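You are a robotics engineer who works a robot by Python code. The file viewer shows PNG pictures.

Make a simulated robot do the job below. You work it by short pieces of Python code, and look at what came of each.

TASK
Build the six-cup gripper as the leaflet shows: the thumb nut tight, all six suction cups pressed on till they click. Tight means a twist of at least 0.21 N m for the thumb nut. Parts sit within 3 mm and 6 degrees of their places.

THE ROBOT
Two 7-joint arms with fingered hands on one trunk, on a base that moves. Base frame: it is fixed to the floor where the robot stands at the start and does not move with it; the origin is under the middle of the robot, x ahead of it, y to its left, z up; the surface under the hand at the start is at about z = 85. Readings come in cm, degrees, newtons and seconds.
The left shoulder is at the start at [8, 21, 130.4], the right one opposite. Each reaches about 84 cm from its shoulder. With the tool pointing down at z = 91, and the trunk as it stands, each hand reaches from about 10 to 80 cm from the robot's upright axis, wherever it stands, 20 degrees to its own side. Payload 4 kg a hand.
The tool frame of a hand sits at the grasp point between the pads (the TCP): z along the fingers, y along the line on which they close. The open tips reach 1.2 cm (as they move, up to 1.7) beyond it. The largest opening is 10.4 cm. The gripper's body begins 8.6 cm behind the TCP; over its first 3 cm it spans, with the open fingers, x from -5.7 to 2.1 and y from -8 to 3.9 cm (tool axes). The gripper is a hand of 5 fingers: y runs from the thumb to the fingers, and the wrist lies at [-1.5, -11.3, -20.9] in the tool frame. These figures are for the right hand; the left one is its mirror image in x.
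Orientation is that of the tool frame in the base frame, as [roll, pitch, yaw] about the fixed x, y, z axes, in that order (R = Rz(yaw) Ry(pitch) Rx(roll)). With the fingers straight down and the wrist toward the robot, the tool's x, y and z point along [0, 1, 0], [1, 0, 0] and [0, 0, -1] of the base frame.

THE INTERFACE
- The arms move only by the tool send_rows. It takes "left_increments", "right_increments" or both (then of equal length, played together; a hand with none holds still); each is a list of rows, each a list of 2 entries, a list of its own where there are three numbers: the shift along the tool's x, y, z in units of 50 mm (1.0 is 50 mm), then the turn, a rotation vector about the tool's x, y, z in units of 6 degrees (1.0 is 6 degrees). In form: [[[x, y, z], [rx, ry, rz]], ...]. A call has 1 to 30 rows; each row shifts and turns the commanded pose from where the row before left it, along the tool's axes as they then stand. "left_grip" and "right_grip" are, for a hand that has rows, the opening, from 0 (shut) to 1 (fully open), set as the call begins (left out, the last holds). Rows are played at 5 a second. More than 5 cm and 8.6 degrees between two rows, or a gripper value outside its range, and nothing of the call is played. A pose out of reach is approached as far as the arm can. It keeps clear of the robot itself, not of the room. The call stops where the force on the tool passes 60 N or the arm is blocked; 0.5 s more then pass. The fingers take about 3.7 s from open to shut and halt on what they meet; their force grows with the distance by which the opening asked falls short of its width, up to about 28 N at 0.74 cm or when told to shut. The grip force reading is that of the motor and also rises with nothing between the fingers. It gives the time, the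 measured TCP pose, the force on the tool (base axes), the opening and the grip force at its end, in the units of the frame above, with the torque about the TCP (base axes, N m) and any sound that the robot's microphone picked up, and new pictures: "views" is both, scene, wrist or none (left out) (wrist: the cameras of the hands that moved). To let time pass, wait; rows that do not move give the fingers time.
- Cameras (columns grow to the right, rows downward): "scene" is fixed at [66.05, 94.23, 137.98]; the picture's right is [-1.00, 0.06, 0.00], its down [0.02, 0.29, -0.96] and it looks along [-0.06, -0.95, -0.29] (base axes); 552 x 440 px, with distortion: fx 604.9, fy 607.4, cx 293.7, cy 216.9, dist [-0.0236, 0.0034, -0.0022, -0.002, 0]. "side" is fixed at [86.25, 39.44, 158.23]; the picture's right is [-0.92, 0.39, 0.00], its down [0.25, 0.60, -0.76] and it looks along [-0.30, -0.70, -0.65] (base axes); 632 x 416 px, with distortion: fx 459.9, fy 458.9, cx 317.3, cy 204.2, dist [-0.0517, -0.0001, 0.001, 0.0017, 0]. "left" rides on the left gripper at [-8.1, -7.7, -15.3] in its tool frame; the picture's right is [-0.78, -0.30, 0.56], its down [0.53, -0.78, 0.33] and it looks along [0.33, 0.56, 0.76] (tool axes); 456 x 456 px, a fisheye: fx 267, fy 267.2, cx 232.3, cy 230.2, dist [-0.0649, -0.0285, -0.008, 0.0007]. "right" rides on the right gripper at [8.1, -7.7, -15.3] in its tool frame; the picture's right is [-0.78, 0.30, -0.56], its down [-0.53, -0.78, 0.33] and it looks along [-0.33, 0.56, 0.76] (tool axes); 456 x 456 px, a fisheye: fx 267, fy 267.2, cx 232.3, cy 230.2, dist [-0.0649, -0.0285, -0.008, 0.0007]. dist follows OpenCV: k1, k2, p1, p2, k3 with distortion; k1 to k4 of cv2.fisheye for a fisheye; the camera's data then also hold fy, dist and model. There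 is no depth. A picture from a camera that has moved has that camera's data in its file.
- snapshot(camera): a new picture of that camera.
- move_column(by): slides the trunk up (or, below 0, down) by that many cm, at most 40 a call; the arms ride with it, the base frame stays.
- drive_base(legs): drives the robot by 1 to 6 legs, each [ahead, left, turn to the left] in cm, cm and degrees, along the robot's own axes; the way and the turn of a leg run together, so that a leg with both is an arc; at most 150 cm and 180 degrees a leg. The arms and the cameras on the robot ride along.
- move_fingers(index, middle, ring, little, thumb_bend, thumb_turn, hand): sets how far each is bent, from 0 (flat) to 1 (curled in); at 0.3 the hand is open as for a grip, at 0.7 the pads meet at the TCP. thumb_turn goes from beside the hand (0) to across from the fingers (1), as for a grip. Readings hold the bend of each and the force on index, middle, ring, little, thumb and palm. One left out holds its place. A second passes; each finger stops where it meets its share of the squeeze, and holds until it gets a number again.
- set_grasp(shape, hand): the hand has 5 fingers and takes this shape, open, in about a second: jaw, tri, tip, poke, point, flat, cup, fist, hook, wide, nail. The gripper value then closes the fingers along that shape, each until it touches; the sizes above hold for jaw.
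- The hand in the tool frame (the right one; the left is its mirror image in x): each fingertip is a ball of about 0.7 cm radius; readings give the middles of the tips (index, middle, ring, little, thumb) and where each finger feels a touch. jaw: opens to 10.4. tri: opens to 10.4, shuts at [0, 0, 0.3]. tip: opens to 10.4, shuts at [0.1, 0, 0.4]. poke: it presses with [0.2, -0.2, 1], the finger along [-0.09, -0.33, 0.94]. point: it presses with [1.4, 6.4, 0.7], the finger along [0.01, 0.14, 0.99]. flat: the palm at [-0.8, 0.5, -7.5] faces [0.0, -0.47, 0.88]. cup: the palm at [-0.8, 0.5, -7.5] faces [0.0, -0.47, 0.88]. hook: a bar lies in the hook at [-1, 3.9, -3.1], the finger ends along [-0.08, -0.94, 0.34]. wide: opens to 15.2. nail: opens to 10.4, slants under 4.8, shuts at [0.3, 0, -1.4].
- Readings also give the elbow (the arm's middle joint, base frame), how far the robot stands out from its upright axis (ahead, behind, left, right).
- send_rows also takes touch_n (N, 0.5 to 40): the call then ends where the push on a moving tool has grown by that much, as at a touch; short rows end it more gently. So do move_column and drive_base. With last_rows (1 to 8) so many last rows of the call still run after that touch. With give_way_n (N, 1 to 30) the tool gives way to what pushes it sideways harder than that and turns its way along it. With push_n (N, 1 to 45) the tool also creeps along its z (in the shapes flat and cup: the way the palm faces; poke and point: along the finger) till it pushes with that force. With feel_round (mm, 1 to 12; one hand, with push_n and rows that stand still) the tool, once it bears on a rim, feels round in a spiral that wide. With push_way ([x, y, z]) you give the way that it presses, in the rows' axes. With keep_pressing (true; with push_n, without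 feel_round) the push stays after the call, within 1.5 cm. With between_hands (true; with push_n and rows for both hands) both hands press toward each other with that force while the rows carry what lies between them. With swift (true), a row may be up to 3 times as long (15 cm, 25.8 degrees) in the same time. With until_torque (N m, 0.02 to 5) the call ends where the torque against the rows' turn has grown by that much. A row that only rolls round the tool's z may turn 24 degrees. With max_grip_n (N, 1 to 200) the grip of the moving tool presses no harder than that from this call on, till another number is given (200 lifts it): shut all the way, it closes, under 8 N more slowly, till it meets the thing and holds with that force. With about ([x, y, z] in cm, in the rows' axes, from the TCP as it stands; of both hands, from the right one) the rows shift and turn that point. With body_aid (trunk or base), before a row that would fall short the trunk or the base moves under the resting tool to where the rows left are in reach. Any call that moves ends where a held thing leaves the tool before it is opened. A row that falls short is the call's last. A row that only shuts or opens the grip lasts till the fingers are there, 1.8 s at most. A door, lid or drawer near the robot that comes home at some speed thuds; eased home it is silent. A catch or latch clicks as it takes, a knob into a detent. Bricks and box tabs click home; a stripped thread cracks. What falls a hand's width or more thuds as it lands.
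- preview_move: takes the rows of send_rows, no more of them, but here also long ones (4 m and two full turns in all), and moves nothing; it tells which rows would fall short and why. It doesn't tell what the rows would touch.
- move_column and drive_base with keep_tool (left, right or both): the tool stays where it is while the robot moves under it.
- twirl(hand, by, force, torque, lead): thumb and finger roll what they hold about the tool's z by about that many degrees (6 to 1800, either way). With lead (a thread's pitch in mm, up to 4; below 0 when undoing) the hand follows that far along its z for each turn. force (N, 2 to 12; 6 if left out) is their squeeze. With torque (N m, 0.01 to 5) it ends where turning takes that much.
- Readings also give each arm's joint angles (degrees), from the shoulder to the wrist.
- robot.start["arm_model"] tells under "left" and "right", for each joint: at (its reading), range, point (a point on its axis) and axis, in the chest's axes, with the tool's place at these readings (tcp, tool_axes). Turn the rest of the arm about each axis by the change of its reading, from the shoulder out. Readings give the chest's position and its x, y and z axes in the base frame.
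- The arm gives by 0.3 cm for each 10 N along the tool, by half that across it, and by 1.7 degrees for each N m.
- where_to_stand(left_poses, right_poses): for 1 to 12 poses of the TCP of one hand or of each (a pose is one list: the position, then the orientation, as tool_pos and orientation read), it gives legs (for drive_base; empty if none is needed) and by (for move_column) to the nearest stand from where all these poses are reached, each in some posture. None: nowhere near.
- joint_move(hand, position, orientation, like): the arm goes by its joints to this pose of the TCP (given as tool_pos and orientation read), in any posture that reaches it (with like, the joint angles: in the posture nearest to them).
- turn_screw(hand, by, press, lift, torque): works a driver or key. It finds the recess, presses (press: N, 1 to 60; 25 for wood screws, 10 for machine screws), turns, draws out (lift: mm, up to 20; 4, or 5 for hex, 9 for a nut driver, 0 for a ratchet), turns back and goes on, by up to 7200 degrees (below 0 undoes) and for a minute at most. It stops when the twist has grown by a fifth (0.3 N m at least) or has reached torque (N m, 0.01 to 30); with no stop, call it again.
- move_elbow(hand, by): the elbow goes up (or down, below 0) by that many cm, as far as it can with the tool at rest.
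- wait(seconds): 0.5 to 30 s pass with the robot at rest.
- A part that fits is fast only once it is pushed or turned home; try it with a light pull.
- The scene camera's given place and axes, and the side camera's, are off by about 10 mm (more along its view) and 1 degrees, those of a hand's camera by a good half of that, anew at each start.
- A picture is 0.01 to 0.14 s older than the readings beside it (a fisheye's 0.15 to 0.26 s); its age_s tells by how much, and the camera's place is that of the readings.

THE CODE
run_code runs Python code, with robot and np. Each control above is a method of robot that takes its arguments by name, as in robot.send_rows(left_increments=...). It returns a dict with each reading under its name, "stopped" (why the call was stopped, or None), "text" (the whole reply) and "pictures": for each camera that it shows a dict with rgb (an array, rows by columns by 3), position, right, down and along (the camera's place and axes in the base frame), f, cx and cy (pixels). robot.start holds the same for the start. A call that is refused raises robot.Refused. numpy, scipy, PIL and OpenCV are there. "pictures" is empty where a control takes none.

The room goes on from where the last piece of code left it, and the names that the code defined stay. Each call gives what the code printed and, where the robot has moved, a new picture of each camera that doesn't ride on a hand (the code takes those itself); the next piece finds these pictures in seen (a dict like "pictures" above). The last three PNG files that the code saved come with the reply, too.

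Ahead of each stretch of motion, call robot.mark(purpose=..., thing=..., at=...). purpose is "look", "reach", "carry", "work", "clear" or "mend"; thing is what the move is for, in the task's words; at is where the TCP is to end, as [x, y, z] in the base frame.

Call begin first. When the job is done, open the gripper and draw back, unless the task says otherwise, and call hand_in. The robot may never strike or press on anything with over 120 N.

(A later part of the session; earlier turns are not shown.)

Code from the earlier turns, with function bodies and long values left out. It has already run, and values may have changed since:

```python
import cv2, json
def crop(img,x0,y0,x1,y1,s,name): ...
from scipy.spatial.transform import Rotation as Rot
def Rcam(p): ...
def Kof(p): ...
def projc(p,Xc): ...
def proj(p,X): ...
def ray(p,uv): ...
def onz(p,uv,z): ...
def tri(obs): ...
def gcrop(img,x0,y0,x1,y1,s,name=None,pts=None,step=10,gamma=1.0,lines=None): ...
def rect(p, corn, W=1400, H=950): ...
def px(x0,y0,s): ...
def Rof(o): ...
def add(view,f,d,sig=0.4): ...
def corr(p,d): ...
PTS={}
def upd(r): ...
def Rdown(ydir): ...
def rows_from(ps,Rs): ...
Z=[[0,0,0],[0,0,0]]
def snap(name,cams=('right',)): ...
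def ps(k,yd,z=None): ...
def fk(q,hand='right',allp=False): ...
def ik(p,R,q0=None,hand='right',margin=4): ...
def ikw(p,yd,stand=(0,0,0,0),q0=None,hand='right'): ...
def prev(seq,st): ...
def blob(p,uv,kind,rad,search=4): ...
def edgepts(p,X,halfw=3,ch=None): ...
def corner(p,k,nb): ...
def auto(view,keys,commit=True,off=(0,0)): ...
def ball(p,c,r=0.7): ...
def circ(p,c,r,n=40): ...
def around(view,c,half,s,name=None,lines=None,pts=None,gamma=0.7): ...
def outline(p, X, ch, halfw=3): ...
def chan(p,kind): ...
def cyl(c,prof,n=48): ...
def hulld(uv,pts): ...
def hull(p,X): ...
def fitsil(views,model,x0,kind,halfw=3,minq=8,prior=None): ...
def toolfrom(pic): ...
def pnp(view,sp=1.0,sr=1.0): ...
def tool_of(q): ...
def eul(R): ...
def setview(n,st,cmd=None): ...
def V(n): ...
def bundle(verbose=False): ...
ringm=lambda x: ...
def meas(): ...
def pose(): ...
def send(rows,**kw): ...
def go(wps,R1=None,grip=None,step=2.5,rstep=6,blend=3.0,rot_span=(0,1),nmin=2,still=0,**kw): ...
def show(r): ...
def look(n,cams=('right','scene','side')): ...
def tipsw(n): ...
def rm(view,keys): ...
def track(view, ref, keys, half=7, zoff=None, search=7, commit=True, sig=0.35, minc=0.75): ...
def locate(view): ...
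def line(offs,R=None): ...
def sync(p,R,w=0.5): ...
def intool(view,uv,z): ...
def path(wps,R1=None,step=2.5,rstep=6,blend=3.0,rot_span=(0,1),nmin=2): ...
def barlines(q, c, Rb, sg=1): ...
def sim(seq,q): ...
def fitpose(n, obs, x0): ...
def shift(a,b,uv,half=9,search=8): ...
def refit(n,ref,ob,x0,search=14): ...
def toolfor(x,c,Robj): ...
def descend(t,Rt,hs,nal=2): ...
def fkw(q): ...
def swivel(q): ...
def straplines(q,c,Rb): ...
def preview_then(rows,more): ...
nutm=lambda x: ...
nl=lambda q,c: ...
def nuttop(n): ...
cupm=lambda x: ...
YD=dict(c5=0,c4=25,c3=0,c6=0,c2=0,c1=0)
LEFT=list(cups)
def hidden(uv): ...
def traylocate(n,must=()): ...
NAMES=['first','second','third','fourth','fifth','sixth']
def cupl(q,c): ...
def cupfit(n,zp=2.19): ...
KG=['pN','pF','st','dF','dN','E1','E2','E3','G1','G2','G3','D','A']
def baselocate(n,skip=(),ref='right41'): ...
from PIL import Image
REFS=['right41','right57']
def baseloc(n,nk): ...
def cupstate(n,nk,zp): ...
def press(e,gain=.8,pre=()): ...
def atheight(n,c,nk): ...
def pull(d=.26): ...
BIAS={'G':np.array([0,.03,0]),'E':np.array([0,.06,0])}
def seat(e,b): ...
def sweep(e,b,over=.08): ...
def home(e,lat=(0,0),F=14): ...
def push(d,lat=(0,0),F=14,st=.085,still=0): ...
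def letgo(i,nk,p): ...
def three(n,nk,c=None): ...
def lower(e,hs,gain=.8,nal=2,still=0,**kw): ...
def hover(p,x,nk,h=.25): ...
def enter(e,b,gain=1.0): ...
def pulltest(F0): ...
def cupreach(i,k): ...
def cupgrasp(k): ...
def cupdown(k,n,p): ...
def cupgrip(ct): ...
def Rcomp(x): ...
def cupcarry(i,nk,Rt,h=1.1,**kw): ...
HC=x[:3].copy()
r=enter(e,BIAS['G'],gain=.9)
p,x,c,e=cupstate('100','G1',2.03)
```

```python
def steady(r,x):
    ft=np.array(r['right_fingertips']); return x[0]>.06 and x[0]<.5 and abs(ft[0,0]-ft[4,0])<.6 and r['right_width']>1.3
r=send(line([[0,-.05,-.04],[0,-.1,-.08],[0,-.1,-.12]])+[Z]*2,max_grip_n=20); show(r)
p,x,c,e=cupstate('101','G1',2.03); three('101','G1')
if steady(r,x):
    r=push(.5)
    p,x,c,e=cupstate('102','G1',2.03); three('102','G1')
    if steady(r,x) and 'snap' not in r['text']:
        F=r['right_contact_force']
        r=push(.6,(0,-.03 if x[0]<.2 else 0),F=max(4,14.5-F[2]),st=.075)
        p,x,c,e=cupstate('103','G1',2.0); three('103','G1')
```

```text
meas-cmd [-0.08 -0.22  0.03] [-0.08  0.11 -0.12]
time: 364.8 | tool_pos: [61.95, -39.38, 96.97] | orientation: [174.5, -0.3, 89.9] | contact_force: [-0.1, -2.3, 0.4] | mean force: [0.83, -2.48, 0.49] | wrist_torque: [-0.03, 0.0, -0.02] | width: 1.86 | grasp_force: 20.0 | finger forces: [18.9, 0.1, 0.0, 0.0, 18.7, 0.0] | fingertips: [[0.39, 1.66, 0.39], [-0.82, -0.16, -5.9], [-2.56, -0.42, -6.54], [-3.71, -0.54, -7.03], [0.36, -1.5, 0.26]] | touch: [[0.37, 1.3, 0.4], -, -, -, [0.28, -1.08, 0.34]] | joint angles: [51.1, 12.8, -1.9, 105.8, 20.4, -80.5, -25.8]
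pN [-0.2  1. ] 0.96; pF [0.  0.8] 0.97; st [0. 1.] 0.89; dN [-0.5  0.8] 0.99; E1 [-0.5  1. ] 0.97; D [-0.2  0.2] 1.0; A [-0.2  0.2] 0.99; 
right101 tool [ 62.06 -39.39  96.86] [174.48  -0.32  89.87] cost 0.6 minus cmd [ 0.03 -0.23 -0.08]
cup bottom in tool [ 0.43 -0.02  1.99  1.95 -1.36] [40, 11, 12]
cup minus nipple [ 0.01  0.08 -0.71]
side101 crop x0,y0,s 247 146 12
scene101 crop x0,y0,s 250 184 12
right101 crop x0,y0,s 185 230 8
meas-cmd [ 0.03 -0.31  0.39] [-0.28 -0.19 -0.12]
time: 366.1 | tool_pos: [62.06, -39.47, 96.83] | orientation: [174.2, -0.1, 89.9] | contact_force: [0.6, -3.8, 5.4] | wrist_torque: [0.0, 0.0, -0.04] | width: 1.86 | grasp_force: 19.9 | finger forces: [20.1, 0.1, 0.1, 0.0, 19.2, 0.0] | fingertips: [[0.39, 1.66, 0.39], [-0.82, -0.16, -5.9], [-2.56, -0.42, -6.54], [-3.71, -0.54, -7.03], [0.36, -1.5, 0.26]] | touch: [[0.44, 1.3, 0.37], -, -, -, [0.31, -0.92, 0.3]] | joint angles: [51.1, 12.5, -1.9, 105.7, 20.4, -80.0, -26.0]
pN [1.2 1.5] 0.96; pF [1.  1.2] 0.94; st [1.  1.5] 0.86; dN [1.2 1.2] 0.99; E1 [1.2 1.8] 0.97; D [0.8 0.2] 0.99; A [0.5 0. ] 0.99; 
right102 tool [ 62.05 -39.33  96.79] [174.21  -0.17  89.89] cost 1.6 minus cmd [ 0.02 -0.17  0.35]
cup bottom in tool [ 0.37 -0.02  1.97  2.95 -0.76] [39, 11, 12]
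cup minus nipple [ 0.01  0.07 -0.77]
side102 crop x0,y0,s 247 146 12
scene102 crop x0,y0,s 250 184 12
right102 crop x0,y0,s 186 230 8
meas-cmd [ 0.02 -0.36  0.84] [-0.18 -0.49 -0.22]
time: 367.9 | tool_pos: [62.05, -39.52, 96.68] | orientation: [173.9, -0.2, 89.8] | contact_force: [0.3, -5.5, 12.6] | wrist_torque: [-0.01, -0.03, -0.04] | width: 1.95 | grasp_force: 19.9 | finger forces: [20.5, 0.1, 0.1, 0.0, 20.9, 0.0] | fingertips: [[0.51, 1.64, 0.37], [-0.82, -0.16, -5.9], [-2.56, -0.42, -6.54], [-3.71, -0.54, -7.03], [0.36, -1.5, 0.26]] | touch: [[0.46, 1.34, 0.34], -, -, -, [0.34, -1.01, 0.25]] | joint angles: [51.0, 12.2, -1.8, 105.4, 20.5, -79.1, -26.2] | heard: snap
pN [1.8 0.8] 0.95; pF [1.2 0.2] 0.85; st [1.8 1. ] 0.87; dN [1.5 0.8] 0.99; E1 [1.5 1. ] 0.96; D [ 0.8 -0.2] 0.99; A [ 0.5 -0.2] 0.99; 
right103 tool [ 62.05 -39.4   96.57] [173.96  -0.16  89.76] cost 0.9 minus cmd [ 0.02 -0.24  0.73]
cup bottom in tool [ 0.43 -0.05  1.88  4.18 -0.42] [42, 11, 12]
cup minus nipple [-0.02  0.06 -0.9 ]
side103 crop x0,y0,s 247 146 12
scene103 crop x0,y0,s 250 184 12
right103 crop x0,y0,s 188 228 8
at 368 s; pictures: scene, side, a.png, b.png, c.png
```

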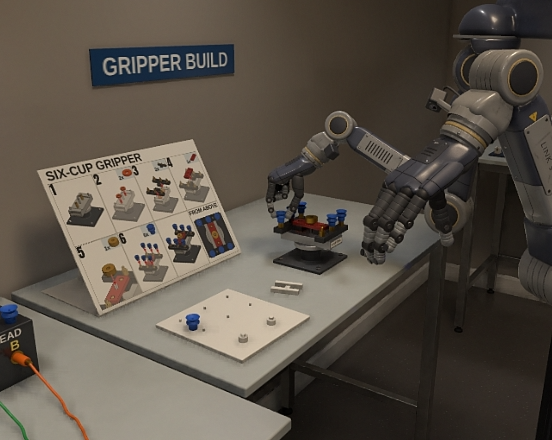

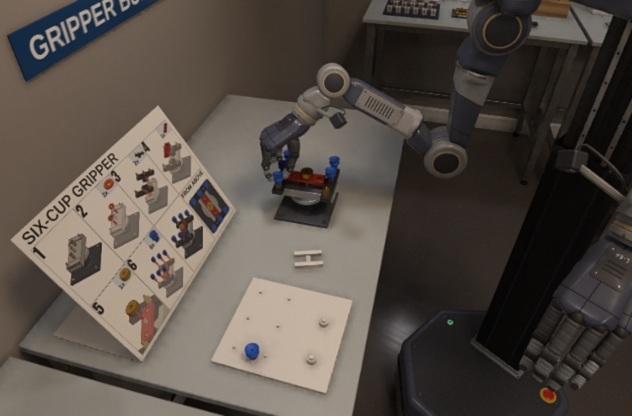

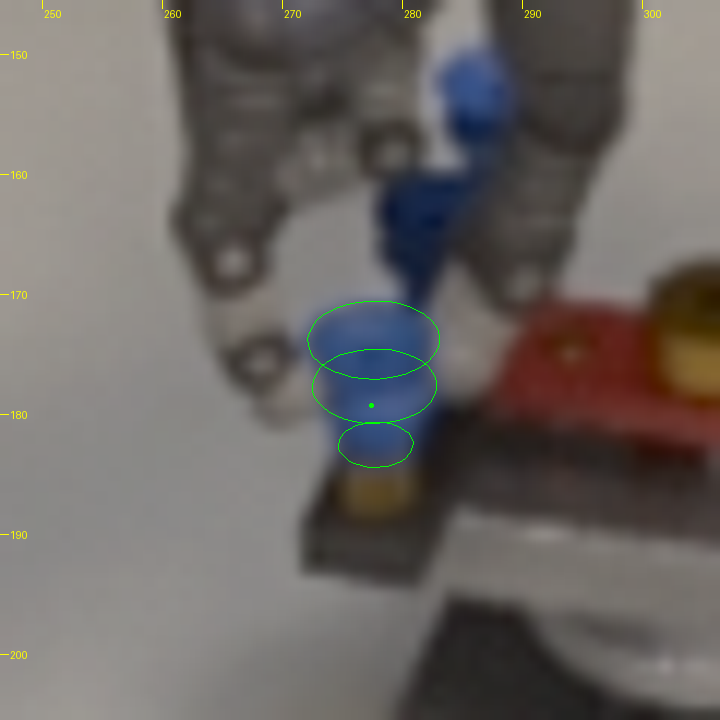

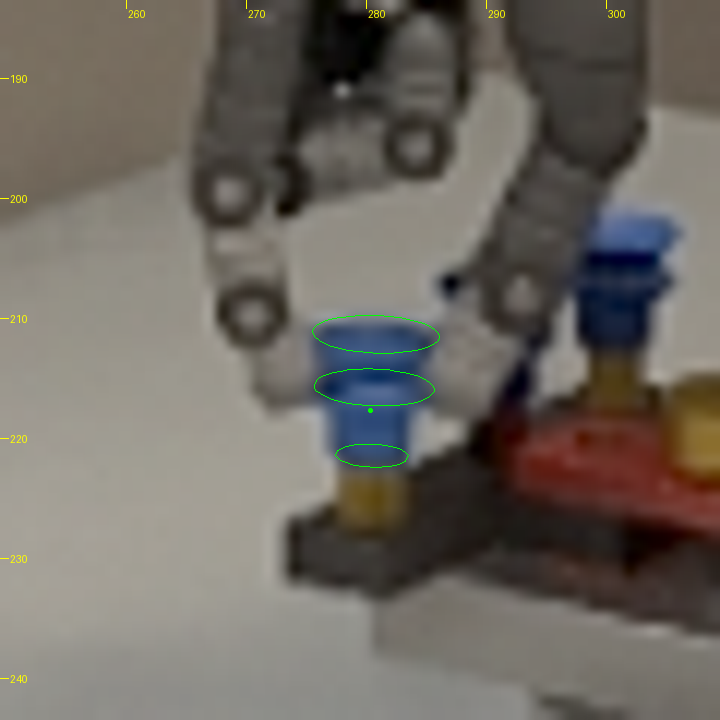

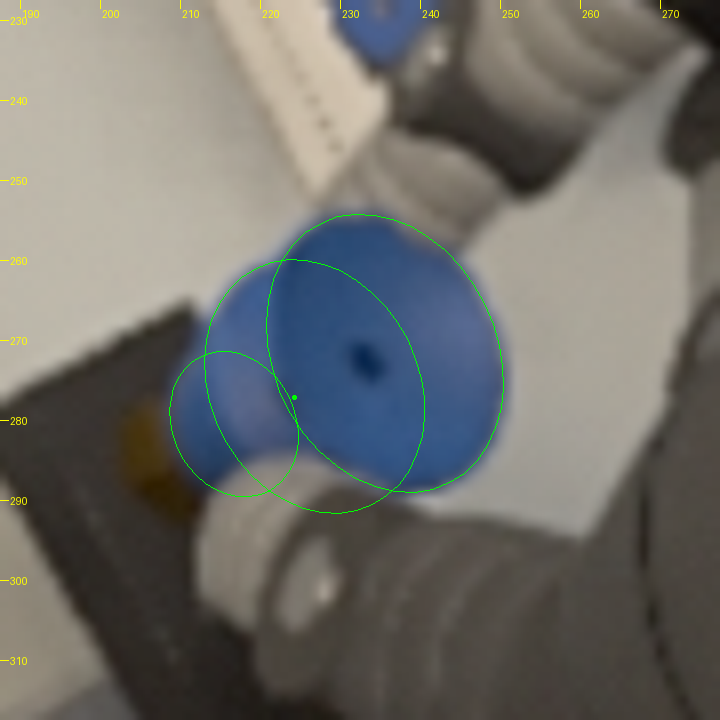

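```python
def pulltest(F0):
    if F0>4.5:
        d=F0*.055; n=int(np.ceil(d/.14)); r=send(line([[0,0,d*(i+1)/n] for i in range(n)])+[Z],max_grip_n=14); show(r); F0=r['right_contact_force'][2]
        if 'pop' in r['text'] or F0<-2: return r,'pop' not in r['text']
    r=send(line([[0,0,.05*(i+1)] for i in range(14)]),touch_n=float(np.clip(F0+2.3,1.8,7)),max_grip_n=14); show(r)
    return r,bool(r['stopped']) and 'pop' not in r['text']
r,ok=pulltest(12.6)
p,x,c,e=cupstate('104','G1',1.95); three('104','G1')
print(ok)
```

```text
meas-cmd [-0.02 -0.16  0.2 ] [-0.08  0.1   0.08]
time: 369.4 | tool_pos: [62.01, -39.32, 96.73] | orientation: [174.5, -0.3, 90.1] | contact_force: [-1.2, -2.0, 2.4] | wrist_torque: [0.0, 0.03, 0.04] | width: 2.03 | grasp_force: 13.4 | finger forces: [12.7, 0.0, 0.1, 0.0, 13.5, 0.0] | fingertips: [[0.01, 1.74, 0.39], [-0.82, -0.16, -5.9], [-2.56, -0.42, -6.54], [-3.71, -0.54, -7.03], [0.36, -1.5, 0.26]] | touch: [[-0.03, 1.35, 0.28], -, -, -, [0.33, -0.92, 0.32]] | joint angles: [50.9, 12.6, -1.8, 105.5, 20.5, -80.1, -26.1]
time: 371.9 | tool_pos: [61.84, -39.15, 96.77] | orientation: [174.2, -0.6, 90.2] | contact_force: [2.5, -1.2, -0.1] | wrist_torque: [0.02, 0.02, 0.0] | width: 1.88 | grasp_force: 14.3 | finger forces: [13.7, 0.0, 0.0, 0.0, 11.7, 0.1] | fingertips: [[-0.03, 1.81, 0.43], [-0.82, -0.16, -5.9], [-2.56, -0.42, -6.54], [-3.71, -0.54, -7.03], [0.21, -1.43, 0.21]] | touch: [[0.06, 1.44, 0.44], -, -, -, [0.13, -1.0, 0.3]] | joint angles: [51.0, 12.1, -1.7, 106.1, 20.7, -80.1, -26.0] | stopped in row 10 (right hand): the force on the tool changed by as much as was asked; the commanded pose now lies on the row's line, as far along as the tool got
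pN [0.8 1.5] 0.97; pF [0.2 1. ] 0.95; st [0.2 1. ] 0.68; dN [0.5 1.5] 0.99; E1 [0.5 1.8] 0.98; D [-0.5  0.2] 0.99; A [-0.5  0. ] 0.99; 
right104 tool [ 61.94 -39.18  96.69] [174.2   -0.51  89.99] cost 1.8 minus cmd [ 0.1  -0.03 -0.08]
cup bottom in tool [ 0.2   0.04  1.97  3.52 -0.61] [38, 11, 12]
cup minus nipple [-0.05  0.07 -0.85]
side104 crop x0,y0,s 247 146 12
scene104 crop x0,y0,s 250 184 12
right104 crop x0,y0,s 189 229 8
True
at 372 s; pictures: scene, side, a.png, b.png, c.png
```

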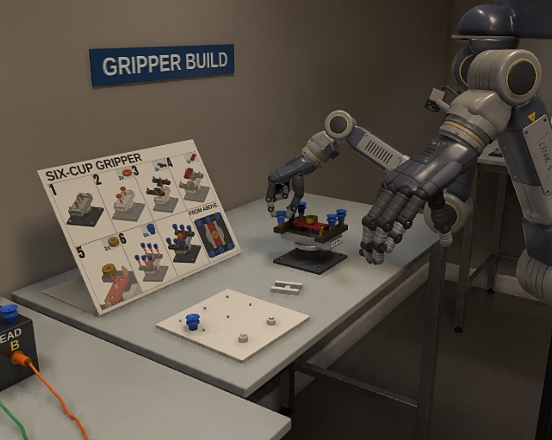

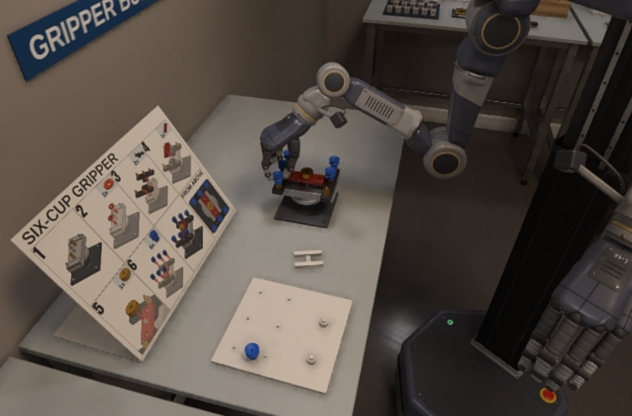

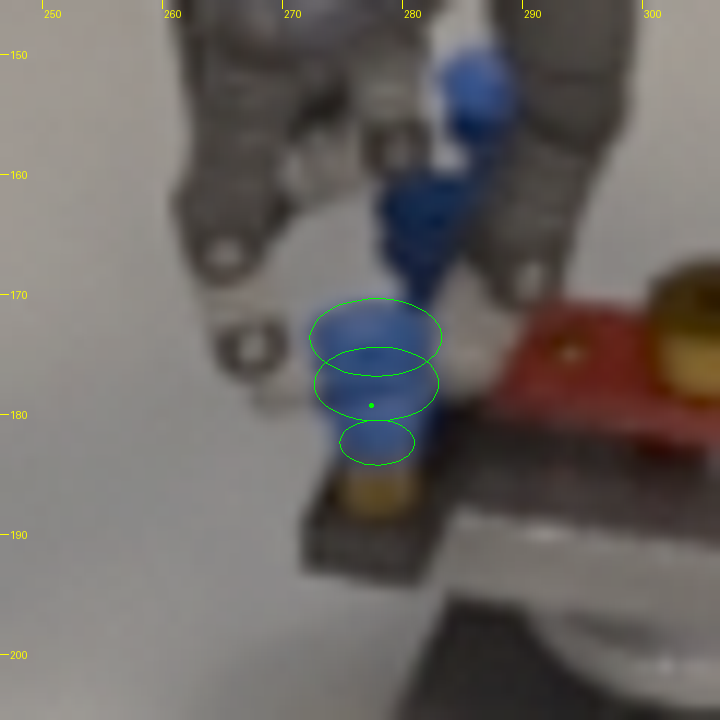

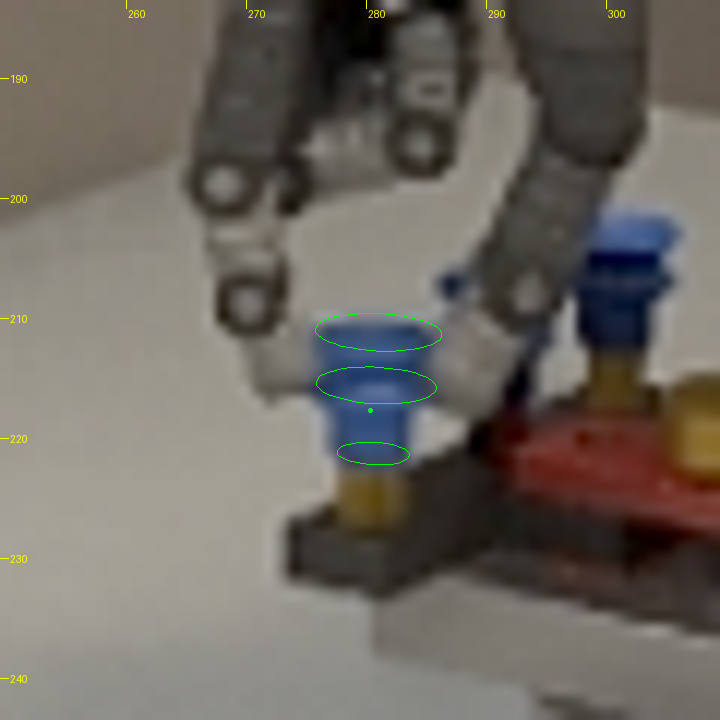

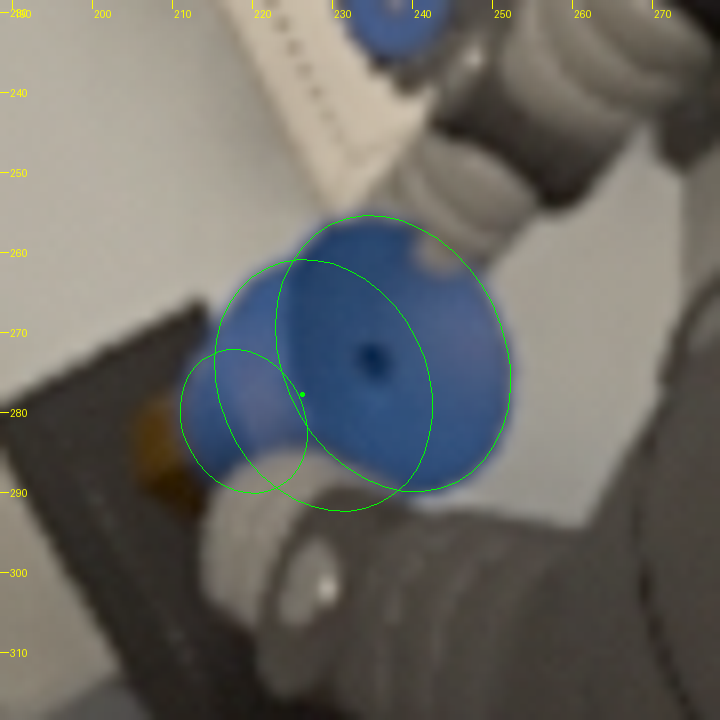

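```python
r=letgo(4,'G1',p-[0,0,.05])
p0,_=pose(); 
for yd in(0,10):
    YD['c1']=yd; t=cupgrasp('c1')
    rows=path([p0+[0,0,4.2],np.r_[t[:2],99.5],t],Rdown(yd),3,6,[2,5],(.15,.85),2)
    print(yd,robot.preview_move(right_increments=rows)['text'])
```

```text
meas-cmd [-0.03  0.07  0.12] [-0.1 -0.  -0. ]
time: 373.4 | tool_pos: [61.91, -39.11, 96.88] | orientation: [174.2, -0.5, 90.2] | contact_force: [-0.3, 0.1, 0.0] | mean force: [0.81, -0.56, -0.34] | wrist_torque: [-0.01, 0.02, 0.02] | width: 3.81 | grasp_force: 0.0 | finger forces: [0.0, 0.0, 0.1, 0.0, 0.0, 0.1] | fingertips: [[0.03, 2.75, 0.47], [-0.81, -0.33, -4.77], [-2.53, -0.79, -5.59], [-3.7, -0.86, -6.22], [0.02, -2.67, 0.27]] | joint angles: [51.0, 12.3, -1.7, 106.0, 20.7, -80.2, -26.1]
0 every row is in reach
right fingertips at the last pose, as now bent (base frame): [[82.0, -4.8, 87.5], [79.0, -5.6, 92.7], [78.6, -7.3, 93.5], [78.5, -8.5, 94.1], [76.6, -4.8, 87.6]]
10 every row is in reach
right fingertips at the last pose, as now bent (base frame): [[82.0, -4.3, 87.5], [79.2, -5.7, 92.7], [79.1, -7.4, 93.5], [79.2, -8.6, 94.1], [76.6, -5.3, 87.6]]
at 373 s; pictures: scene, side
```

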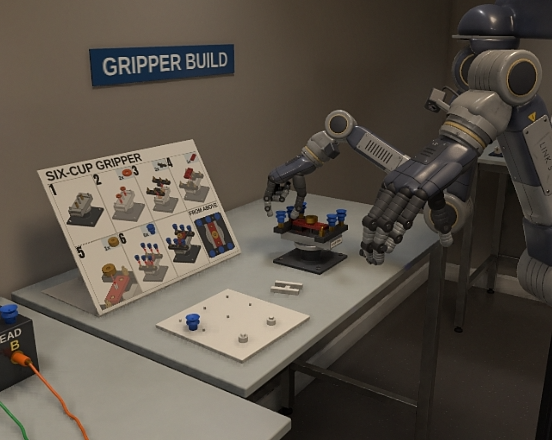

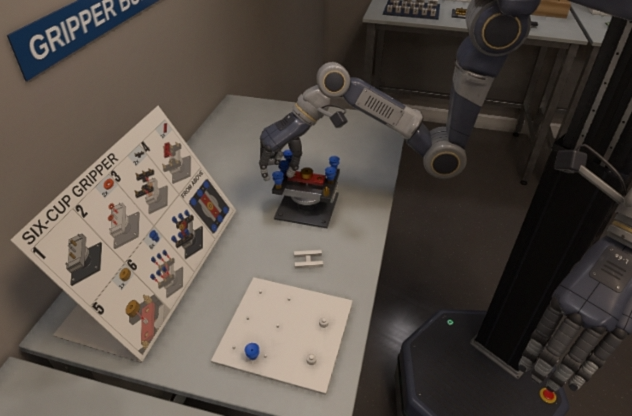

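```python
YD['c1']=8
t=cupreach(5,'c1')
look('105'); p,R=traylocate('105',must=['c1'])
around('side105',PTS['st'],50,8,'a.png')
Image.fromarray(V('right105')['rgb']).resize((912,912),Image.LANCZOS).save('c.png')
```

```text
meas-cmd [-0.01  0.01  0.08] [ 0.  -0.  -0.2]
time: 379.8 | tool_pos: [79.28, -4.73, 90.11] | orientation: [180.0, 0.0, 97.8] | contact_force: [-0.7, 0.3, -0.3] | mean force: [0.12, -0.18, 0.24] | wrist_torque: [0.03, 0.0, 0.03] | width: 3.81 | grasp_force: 0.0 | finger forces: [0.1, 0.0, 0.0, 0.0, 0.1, 0.0] | fingertips: [[0.03, 2.75, 0.47], [-0.84, -0.33, -4.69], [-2.53, -0.79, -5.59], [-3.7, -0.86, -6.22], [0.02, -2.67, 0.27]] | joint angles: [6.9, 44.8, -20.2, 50.0, -0.2, -58.2, 24.0]
c1 [0.4 1.8] 36; B [-0.1  2.2] 0; D [0.6 1. ] 0; 
right105 tool [79.38 -4.64 89.98] [179.97  -0.04  97.68] cost 1.3 minus cmd [ 0.1   0.11 -0.05]
side105 crop x0,y0,s 256 122 8
at 380 s; pictures: scene, side, a.png, c.png
```

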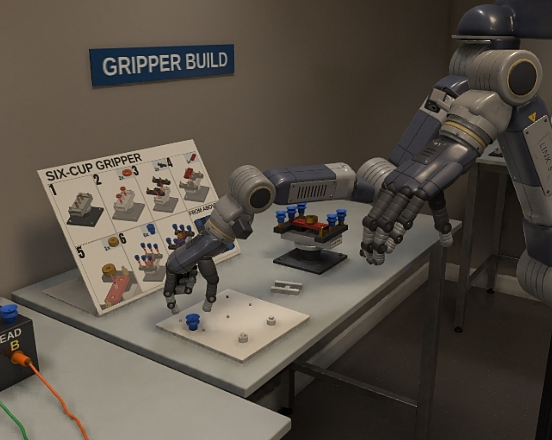

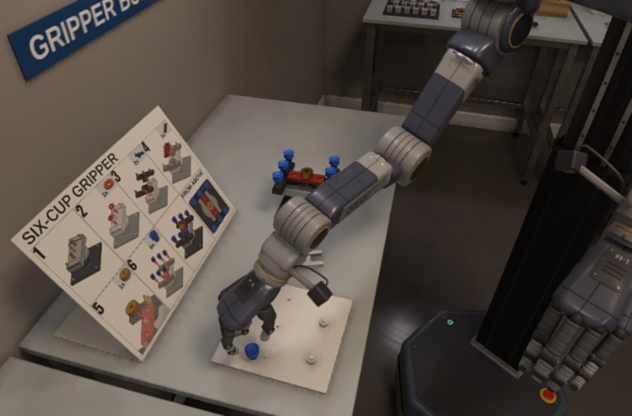

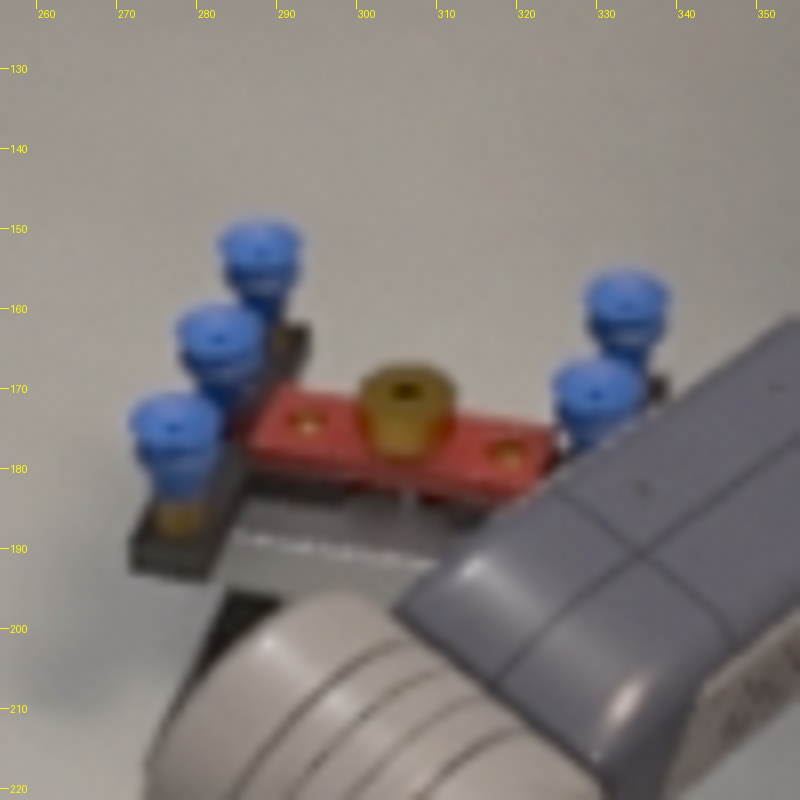

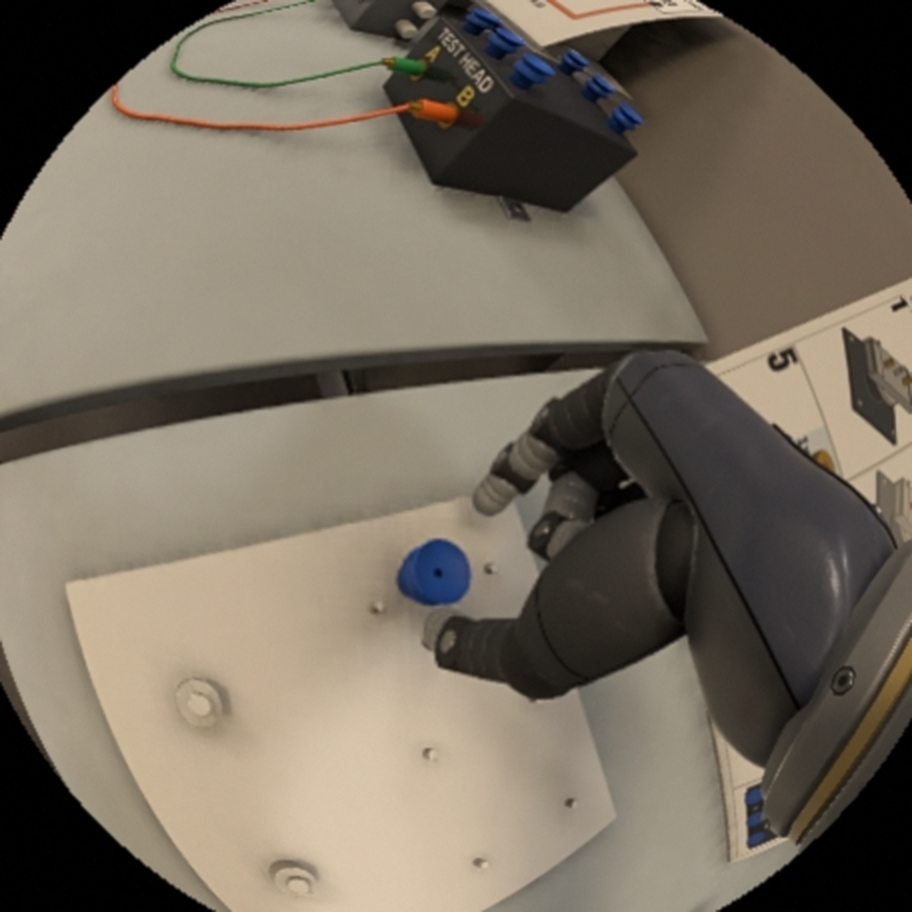

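```python
def cupgrasp(k): return np.r_[PTS[k][:2],87.76]-Rdown(YD[k])@[0.05,-.1,0]
def cupgrip(ct):
    d=np.array([ct[0]-.05,ct[1]+.1,(ct[2]-.02)*.7])*.8
    if np.linalg.norm(d)<.09: r=send([Z],right_grip=0,max_grip_n=14)
    else: r=send([[list(d/5),[0,0,0]]]+[Z]*6,right_grip=0,max_grip_n=14)
    show(r); return r
ct,r=cupdown('c1','106',p)
if abs(ct[0]-.05)<.3 and abs(ct[1]+.1)<.3 and abs(ct[2]-.02)<.3 and not r['stopped']:
    r=cupgrip(ct)
    HC=np.array([.1,-.08,2.05])
    look('107'); x=cupfit('107',2.05)
    around('side107',PTS['c1'],40,9,'a.png'); around('scene107',PTS['c1'],40,9,'b.png'); around('right107',PTS['c1'],60,6,'c.png')
```

```text
meas-cmd [-0.08 -0.22  0.16] [-0.01  0.1  -0.2 ]
time: 381.1 | tool_pos: [79.21, -4.96, 87.92] | orientation: [-179.9, 0.0, 97.8] | contact_force: [-0.2, -0.6, -0.1] | wrist_torque: [0.0, -0.02, -0.02] | width: 3.32 | grasp_force: 0.1 | finger forces: [0.0, 0.0, 0.0, 0.1, 0.1, 0.0] | fingertips: [[-0.02, 2.51, 0.43], [-0.92, -0.32, -4.72], [-2.53, -0.79, -5.59], [-3.7, -0.86, -6.22], [0.05, -2.51, 0.37]] | joint angles: [6.6, 43.9, -20.2, 47.1, -0.7, -54.7, 24.5]
c1 [0.5 2.6] 35; B [1.7 2.7] 0; D [-0.1  1.1] 0; 
right106 tool [79.2  -4.77 87.91] [-179.9    -0.05   97.7 ] cost 2.4 minus cmd [-0.08 -0.02  0.15]
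cup dot in tool [ 0.06 -0.02  0.17]
meas-cmd [-0.05 -0.11  0.13] [ 0.   0.  -0.2]
time: 383.0 | tool_pos: [79.3, -4.84, 87.81] | orientation: [180.0, 0.0, 97.8] | contact_force: [-1.0, 0.3, 0.0] | mean force: [0.08, 0.01, -0.02] | wrist_torque: [-0.03, 0.0, 0.01] | width: 1.78 | grasp_force: 14.0 | finger forces: [13.2, 0.0, 0.0, 0.1, 13.1, 0.1] | fingertips: [[-0.01, 1.47, 0.37], [-0.84, -0.26, -5.65], [-2.53, -0.74, -6.38], [-3.74, -0.6, -6.9], [-0.02, -1.84, 0.27]] | touch: [[0.11, 1.01, 0.34], -, -, -, [0.01, -1.29, 0.27]] | joint angles: [6.5, 44.0, -20.2, 46.8, -0.7, -54.4, 24.6]
cup bottom in tool [ 0.11 -0.13  1.95 -0.74 -0.78] [31, 11, 9]
side107 crop x0,y0,s 212 309 9
scene107 crop x0,y0,s 152 278 9
right107 crop x0,y0,s 174 218 6
at 383 s; pictures: scene, side, a.png, b.png, c.png
```

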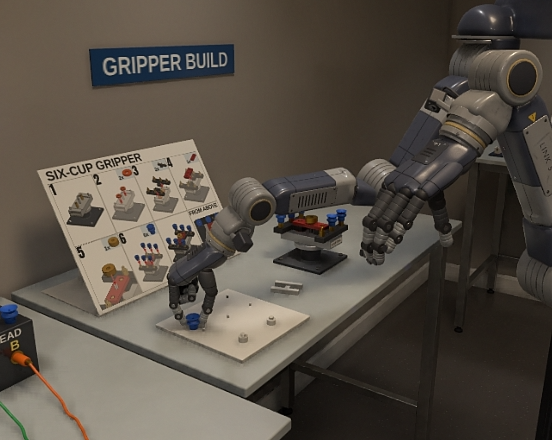

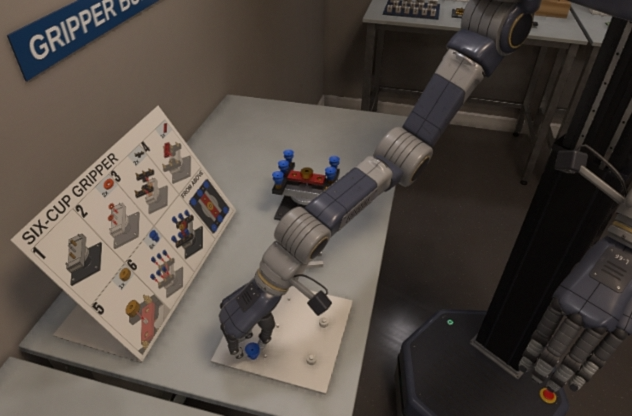

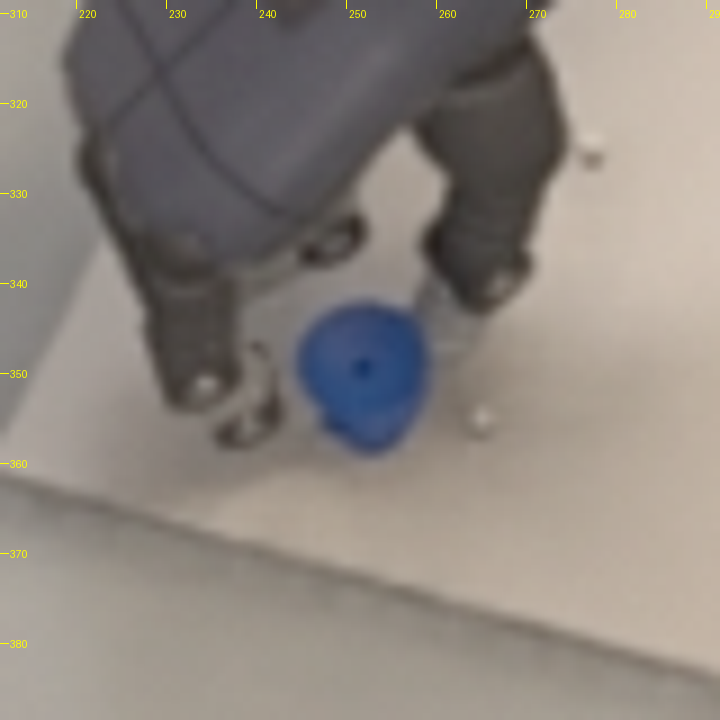

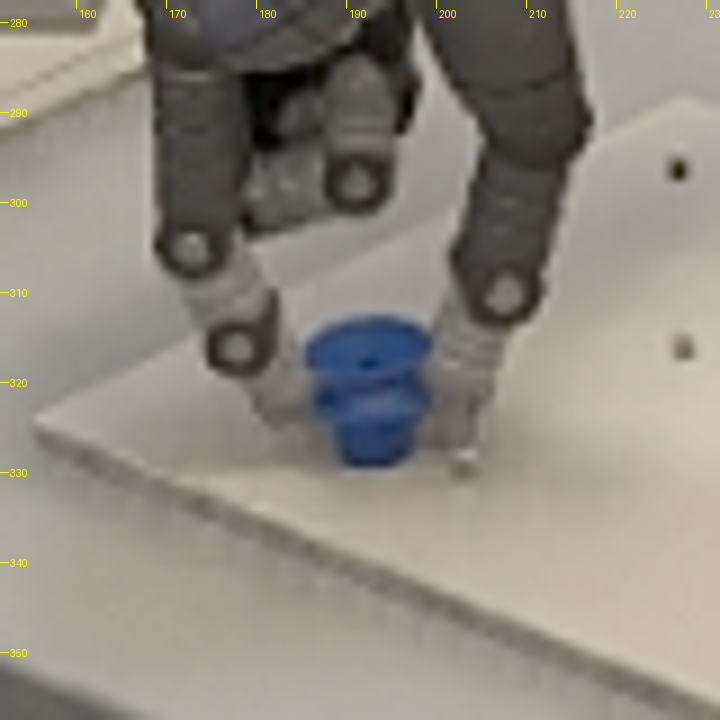

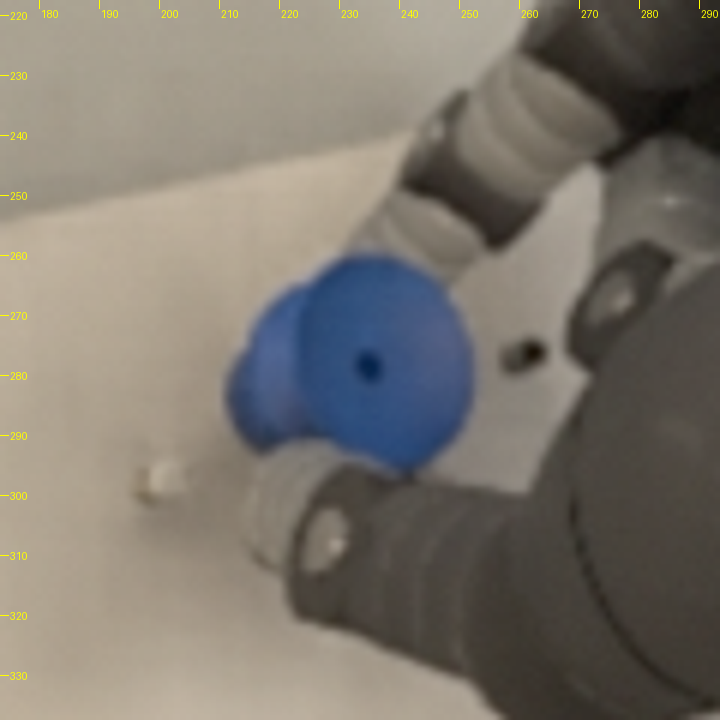

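```python
LEFT.remove('c1')
HC=np.array([.12,-.13,1.98]); HC0=HC.copy(); BIAS['E']=np.array([0,.04,0])
t=cupcarry(5,'E1',Rdown(0))
p,x,c,e=cupstate('108','E1',2.0); three('108','E1')
```

```text
meas-cmd [ 0.01 -0.23 -0.01] [ 0.2  0.1 -0.2]
time: 388.7 | tool_pos: [53.32, -32.73, 98.66] | orientation: [-179.9, -0.2, 89.8] | contact_force: [0.4, 0.6, 0.0] | mean force: [0.03, -0.16, 0.16] | wrist_torque: [-0.02, 0.03, -0.01] | width: 1.78 | grasp_force: 13.5 | finger forces: [13.7, 0.1, 0.1, 0.0, 13.7, 0.0] | fingertips: [[-0.01, 1.47, 0.37], [-0.82, -0.27, -5.93], [-2.51, -0.41, -6.5], [-3.75, -0.55, -7.05], [0.13, -1.77, 0.26]] | touch: [[0.09, 0.99, 0.38], -, -, -, [-0.01, -1.29, 0.35]] | joint angles: [42.2, 0.1, 0.0, 126.2, 13.4, -91.5, -17.9]
D [0.  0.5] 0.99; A [0. 0.] 1.0; 
right108 tool [ 53.32 -32.63  98.68] [-179.85   -0.13   89.7 ] cost 0.4 minus cmd [ 0.01 -0.14  0.01]
cup bottom in tool [ 0.16 -0.11  1.98  0.04  0.48] [32, 10, 10]
cup minus nipple [ 0.02 -0.05  1.11]
side108 crop x0,y0,s 296 153 12
scene108 crop x0,y0,s 292 192 12
right108 crop x0,y0,s 172 238 8
at 389 s; pictures: scene, side, a.png, b.png, c.png
```

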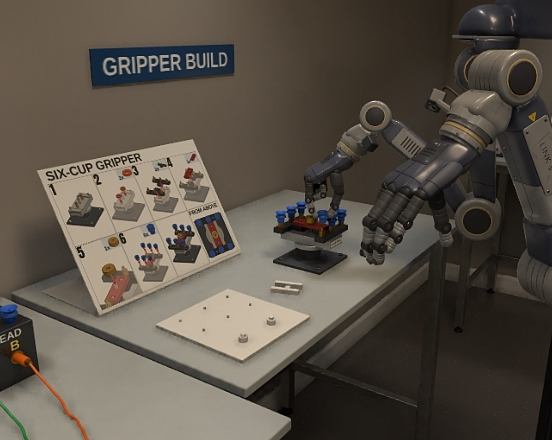

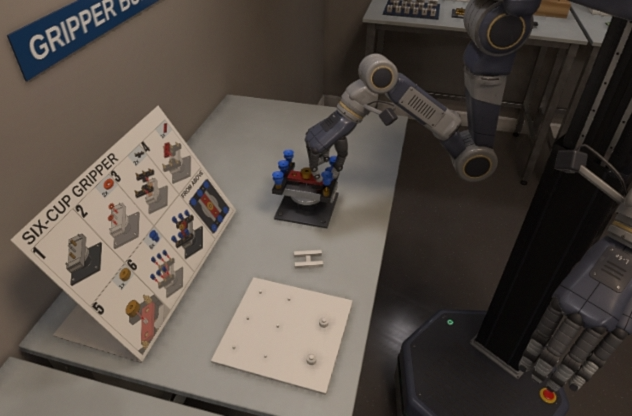

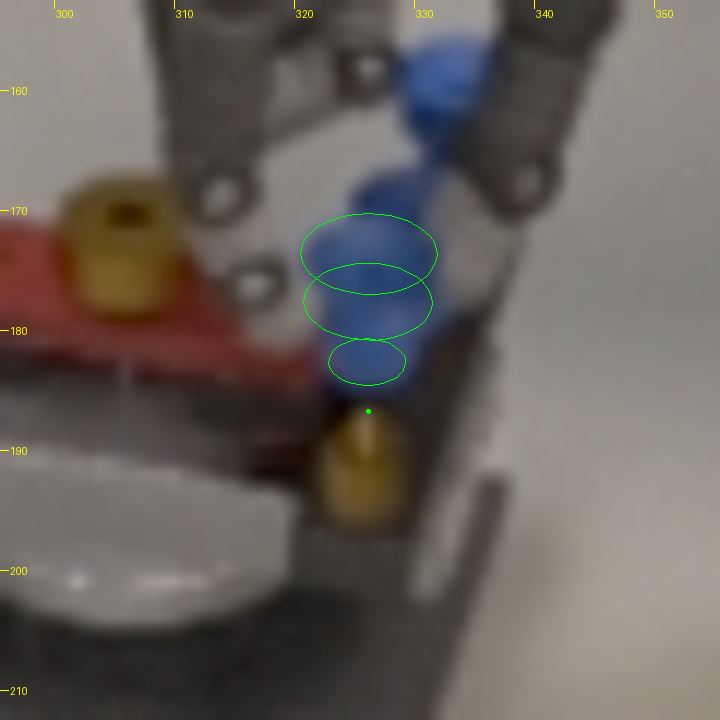

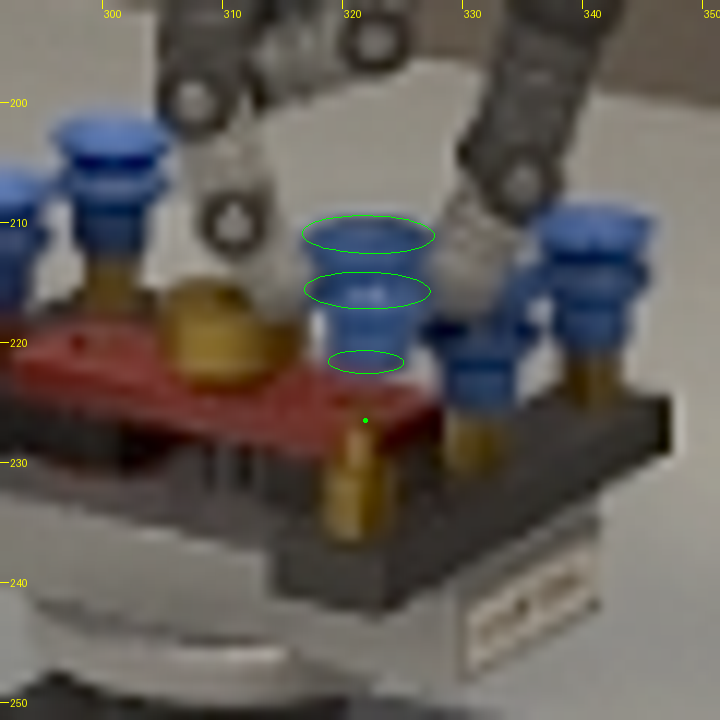

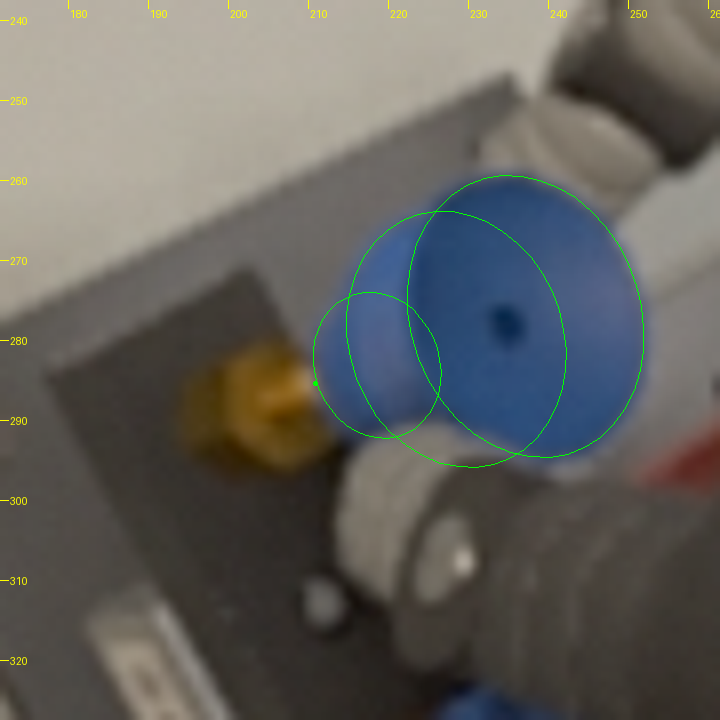

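```python
def hexmatch(view,nk,refs):
    q=V(view); uv=proj(q,PTS[nk])[0]; A=np.asarray(q['rgb']).astype(np.float32); out=[]
    ch=lambda I:np.clip((I[...,0]+I[...,1])/2-I[...,2],0,None)/(I.sum(2)/3+15)
    for ref,k,b in refs:
        qr=V(ref); ur=proj(qr,PTS[k]+b)[0]; B=np.asarray(qr['rgb']).astype(np.float32)
        def patch(I,u,m):
            gu,gv=np.meshgrid(u[0]+np.arange(-21-m,-3+m,.25),u[1]+np.arange(-10-m,15+m,.25)); return cv2.remap(np.clip(ch(I),0,.5).astype(np.float32),gu.astype(np.float32),gv.astype(np.float32),cv2.INTER_CUBIC)
        cc=cv2.matchTemplate(patch(A,uv,4),patch(B,ur,0),cv2.TM_CCOEFF_NORMED); _,mx,_,loc=cv2.minMaxLoc(cc); d=np.array(loc)/4-4
        out.append(onz(q,[uv+d],PTS[nk][2])[0]-PTS[nk]); print(ref,d,round(mx,2),out[-1].round(2))
    return np.mean(out,0)
b=hexmatch('right108','E1',[('right57','E3',[0,.08,0]),('right70','G2',[-.08,.035,0]),('right88','E2',[0,.04,0])]); print(b)
q=V('right108'); print('dN',proj(q,PTS['dN']))
zb=PTS['dN'][2]
PTS['k1']=onz(q,[[177.3,284.7]],zb)[0]; PTS['k2']=onz(q,[[202.5,271]],zb)[0]; PTS['k3']=onz(q,[[235.5,246.7]],85.7)[0]
print(PTS['dN'],PTS['k1'],PTS['k2'])
```

```text
right57 [0.5 0.5] 0.99 [-0.02 -0.05  0.  ]
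right70 [0. 1.] 0.86 [-0.07 -0.03  0.  ]
right88 [-0.25  0.25] 0.99 [-0.03  0.01  0.  ]
[-0.03988688 -0.02435168  0.        ]
dN [[211.19405245 312.29596082]]
[ 51.8793133  -34.28357357  93.40327632] [ 52.61682753 -30.53401123  93.40327632] [ 54.88371662 -32.12473347  93.40327632]
at 389 s; pictures: none, as the robot has not moved
```

```python
REFS.append('right108'); KG+=['k1','k2']; BIAS['E']=np.array([-.01,-.02,0])
def baseloc(n,nk):
    track('right'+n,'right108',['k1','k2','D','A'],minc=.85,half=6); return locate('right'+n)
robot.mark(purpose='work',thing='sixth suction cup',at=(p-e-[0,0,.85]).round(1).tolist())
r=lower(e-BIAS['E'],[.88,.62,.42,.28],gain=.8,nal=3,still=2); show(r)
p,x,c,e=cupstate('109','E1',2.0); three('109','E1')
b=hexmatch('right109','E1',[('right58','E3',[0,.08,0]),('right71','G2',[-.08,.035,0])]); print(b)
```

```text
meas-cmd [ 0.02 -0.02  0.27] [ 0.1  0.1 -0.2]
time: 390.0 | tool_pos: [53.31, -32.49, 98.11] | orientation: [-179.9, -0.1, 89.8] | contact_force: [-0.3, -0.6, -0.1] | mean force: [0.59, -0.58, -0.23] | wrist_torque: [0.03, 0.04, -0.02] | width: 1.78 | grasp_force: 14.4 | finger forces: [13.7, 0.0, 0.0, 0.1, 13.7, 0.0] | fingertips: [[-0.01, 1.47, 0.37], [-0.82, -0.27, -5.93], [-2.51, -0.41, -6.5], [-3.75, -0.55, -7.05], [0.13, -1.77, 0.26]] | touch: [[-0.04, 1.03, 0.4], -, -, -, [-0.02, -1.34, 0.34]] | joint angles: [42.0, -1.3, -0.1, 125.7, 13.2, -89.5, -18.1]
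k1 [-0.5 -1. ] 0.99; k2 [-0.2 -1. ] 0.97; D [-0.2 -0.8] 0.99; A [ 0.  -0.5] 1.0; 
right109 tool [ 53.28 -32.49  97.95] [-179.85   -0.05   89.7 ] cost 0.5 minus cmd [-0.01 -0.01  0.12]
cup bottom in tool [ 0.17 -0.14  1.96  0.4   0.52] [32, 11, 11]
cup minus nipple [-0.05  0.1   0.41]
side109 crop x0,y0,s 296 153 12
scene109 crop x0,y0,s 292 192 12
right109 crop x0,y0,s 179 237 8
right58 [-1.75  1.  ] 0.84 [-0.15  0.11  0.  ]
right71 [-1.  1.] 0.87 [-0.11  0.05  0.  ]
[-0.12974436  0.078181    0.        ]
at 390 s; pictures: scene, side, a.png, b.png, c.png
```

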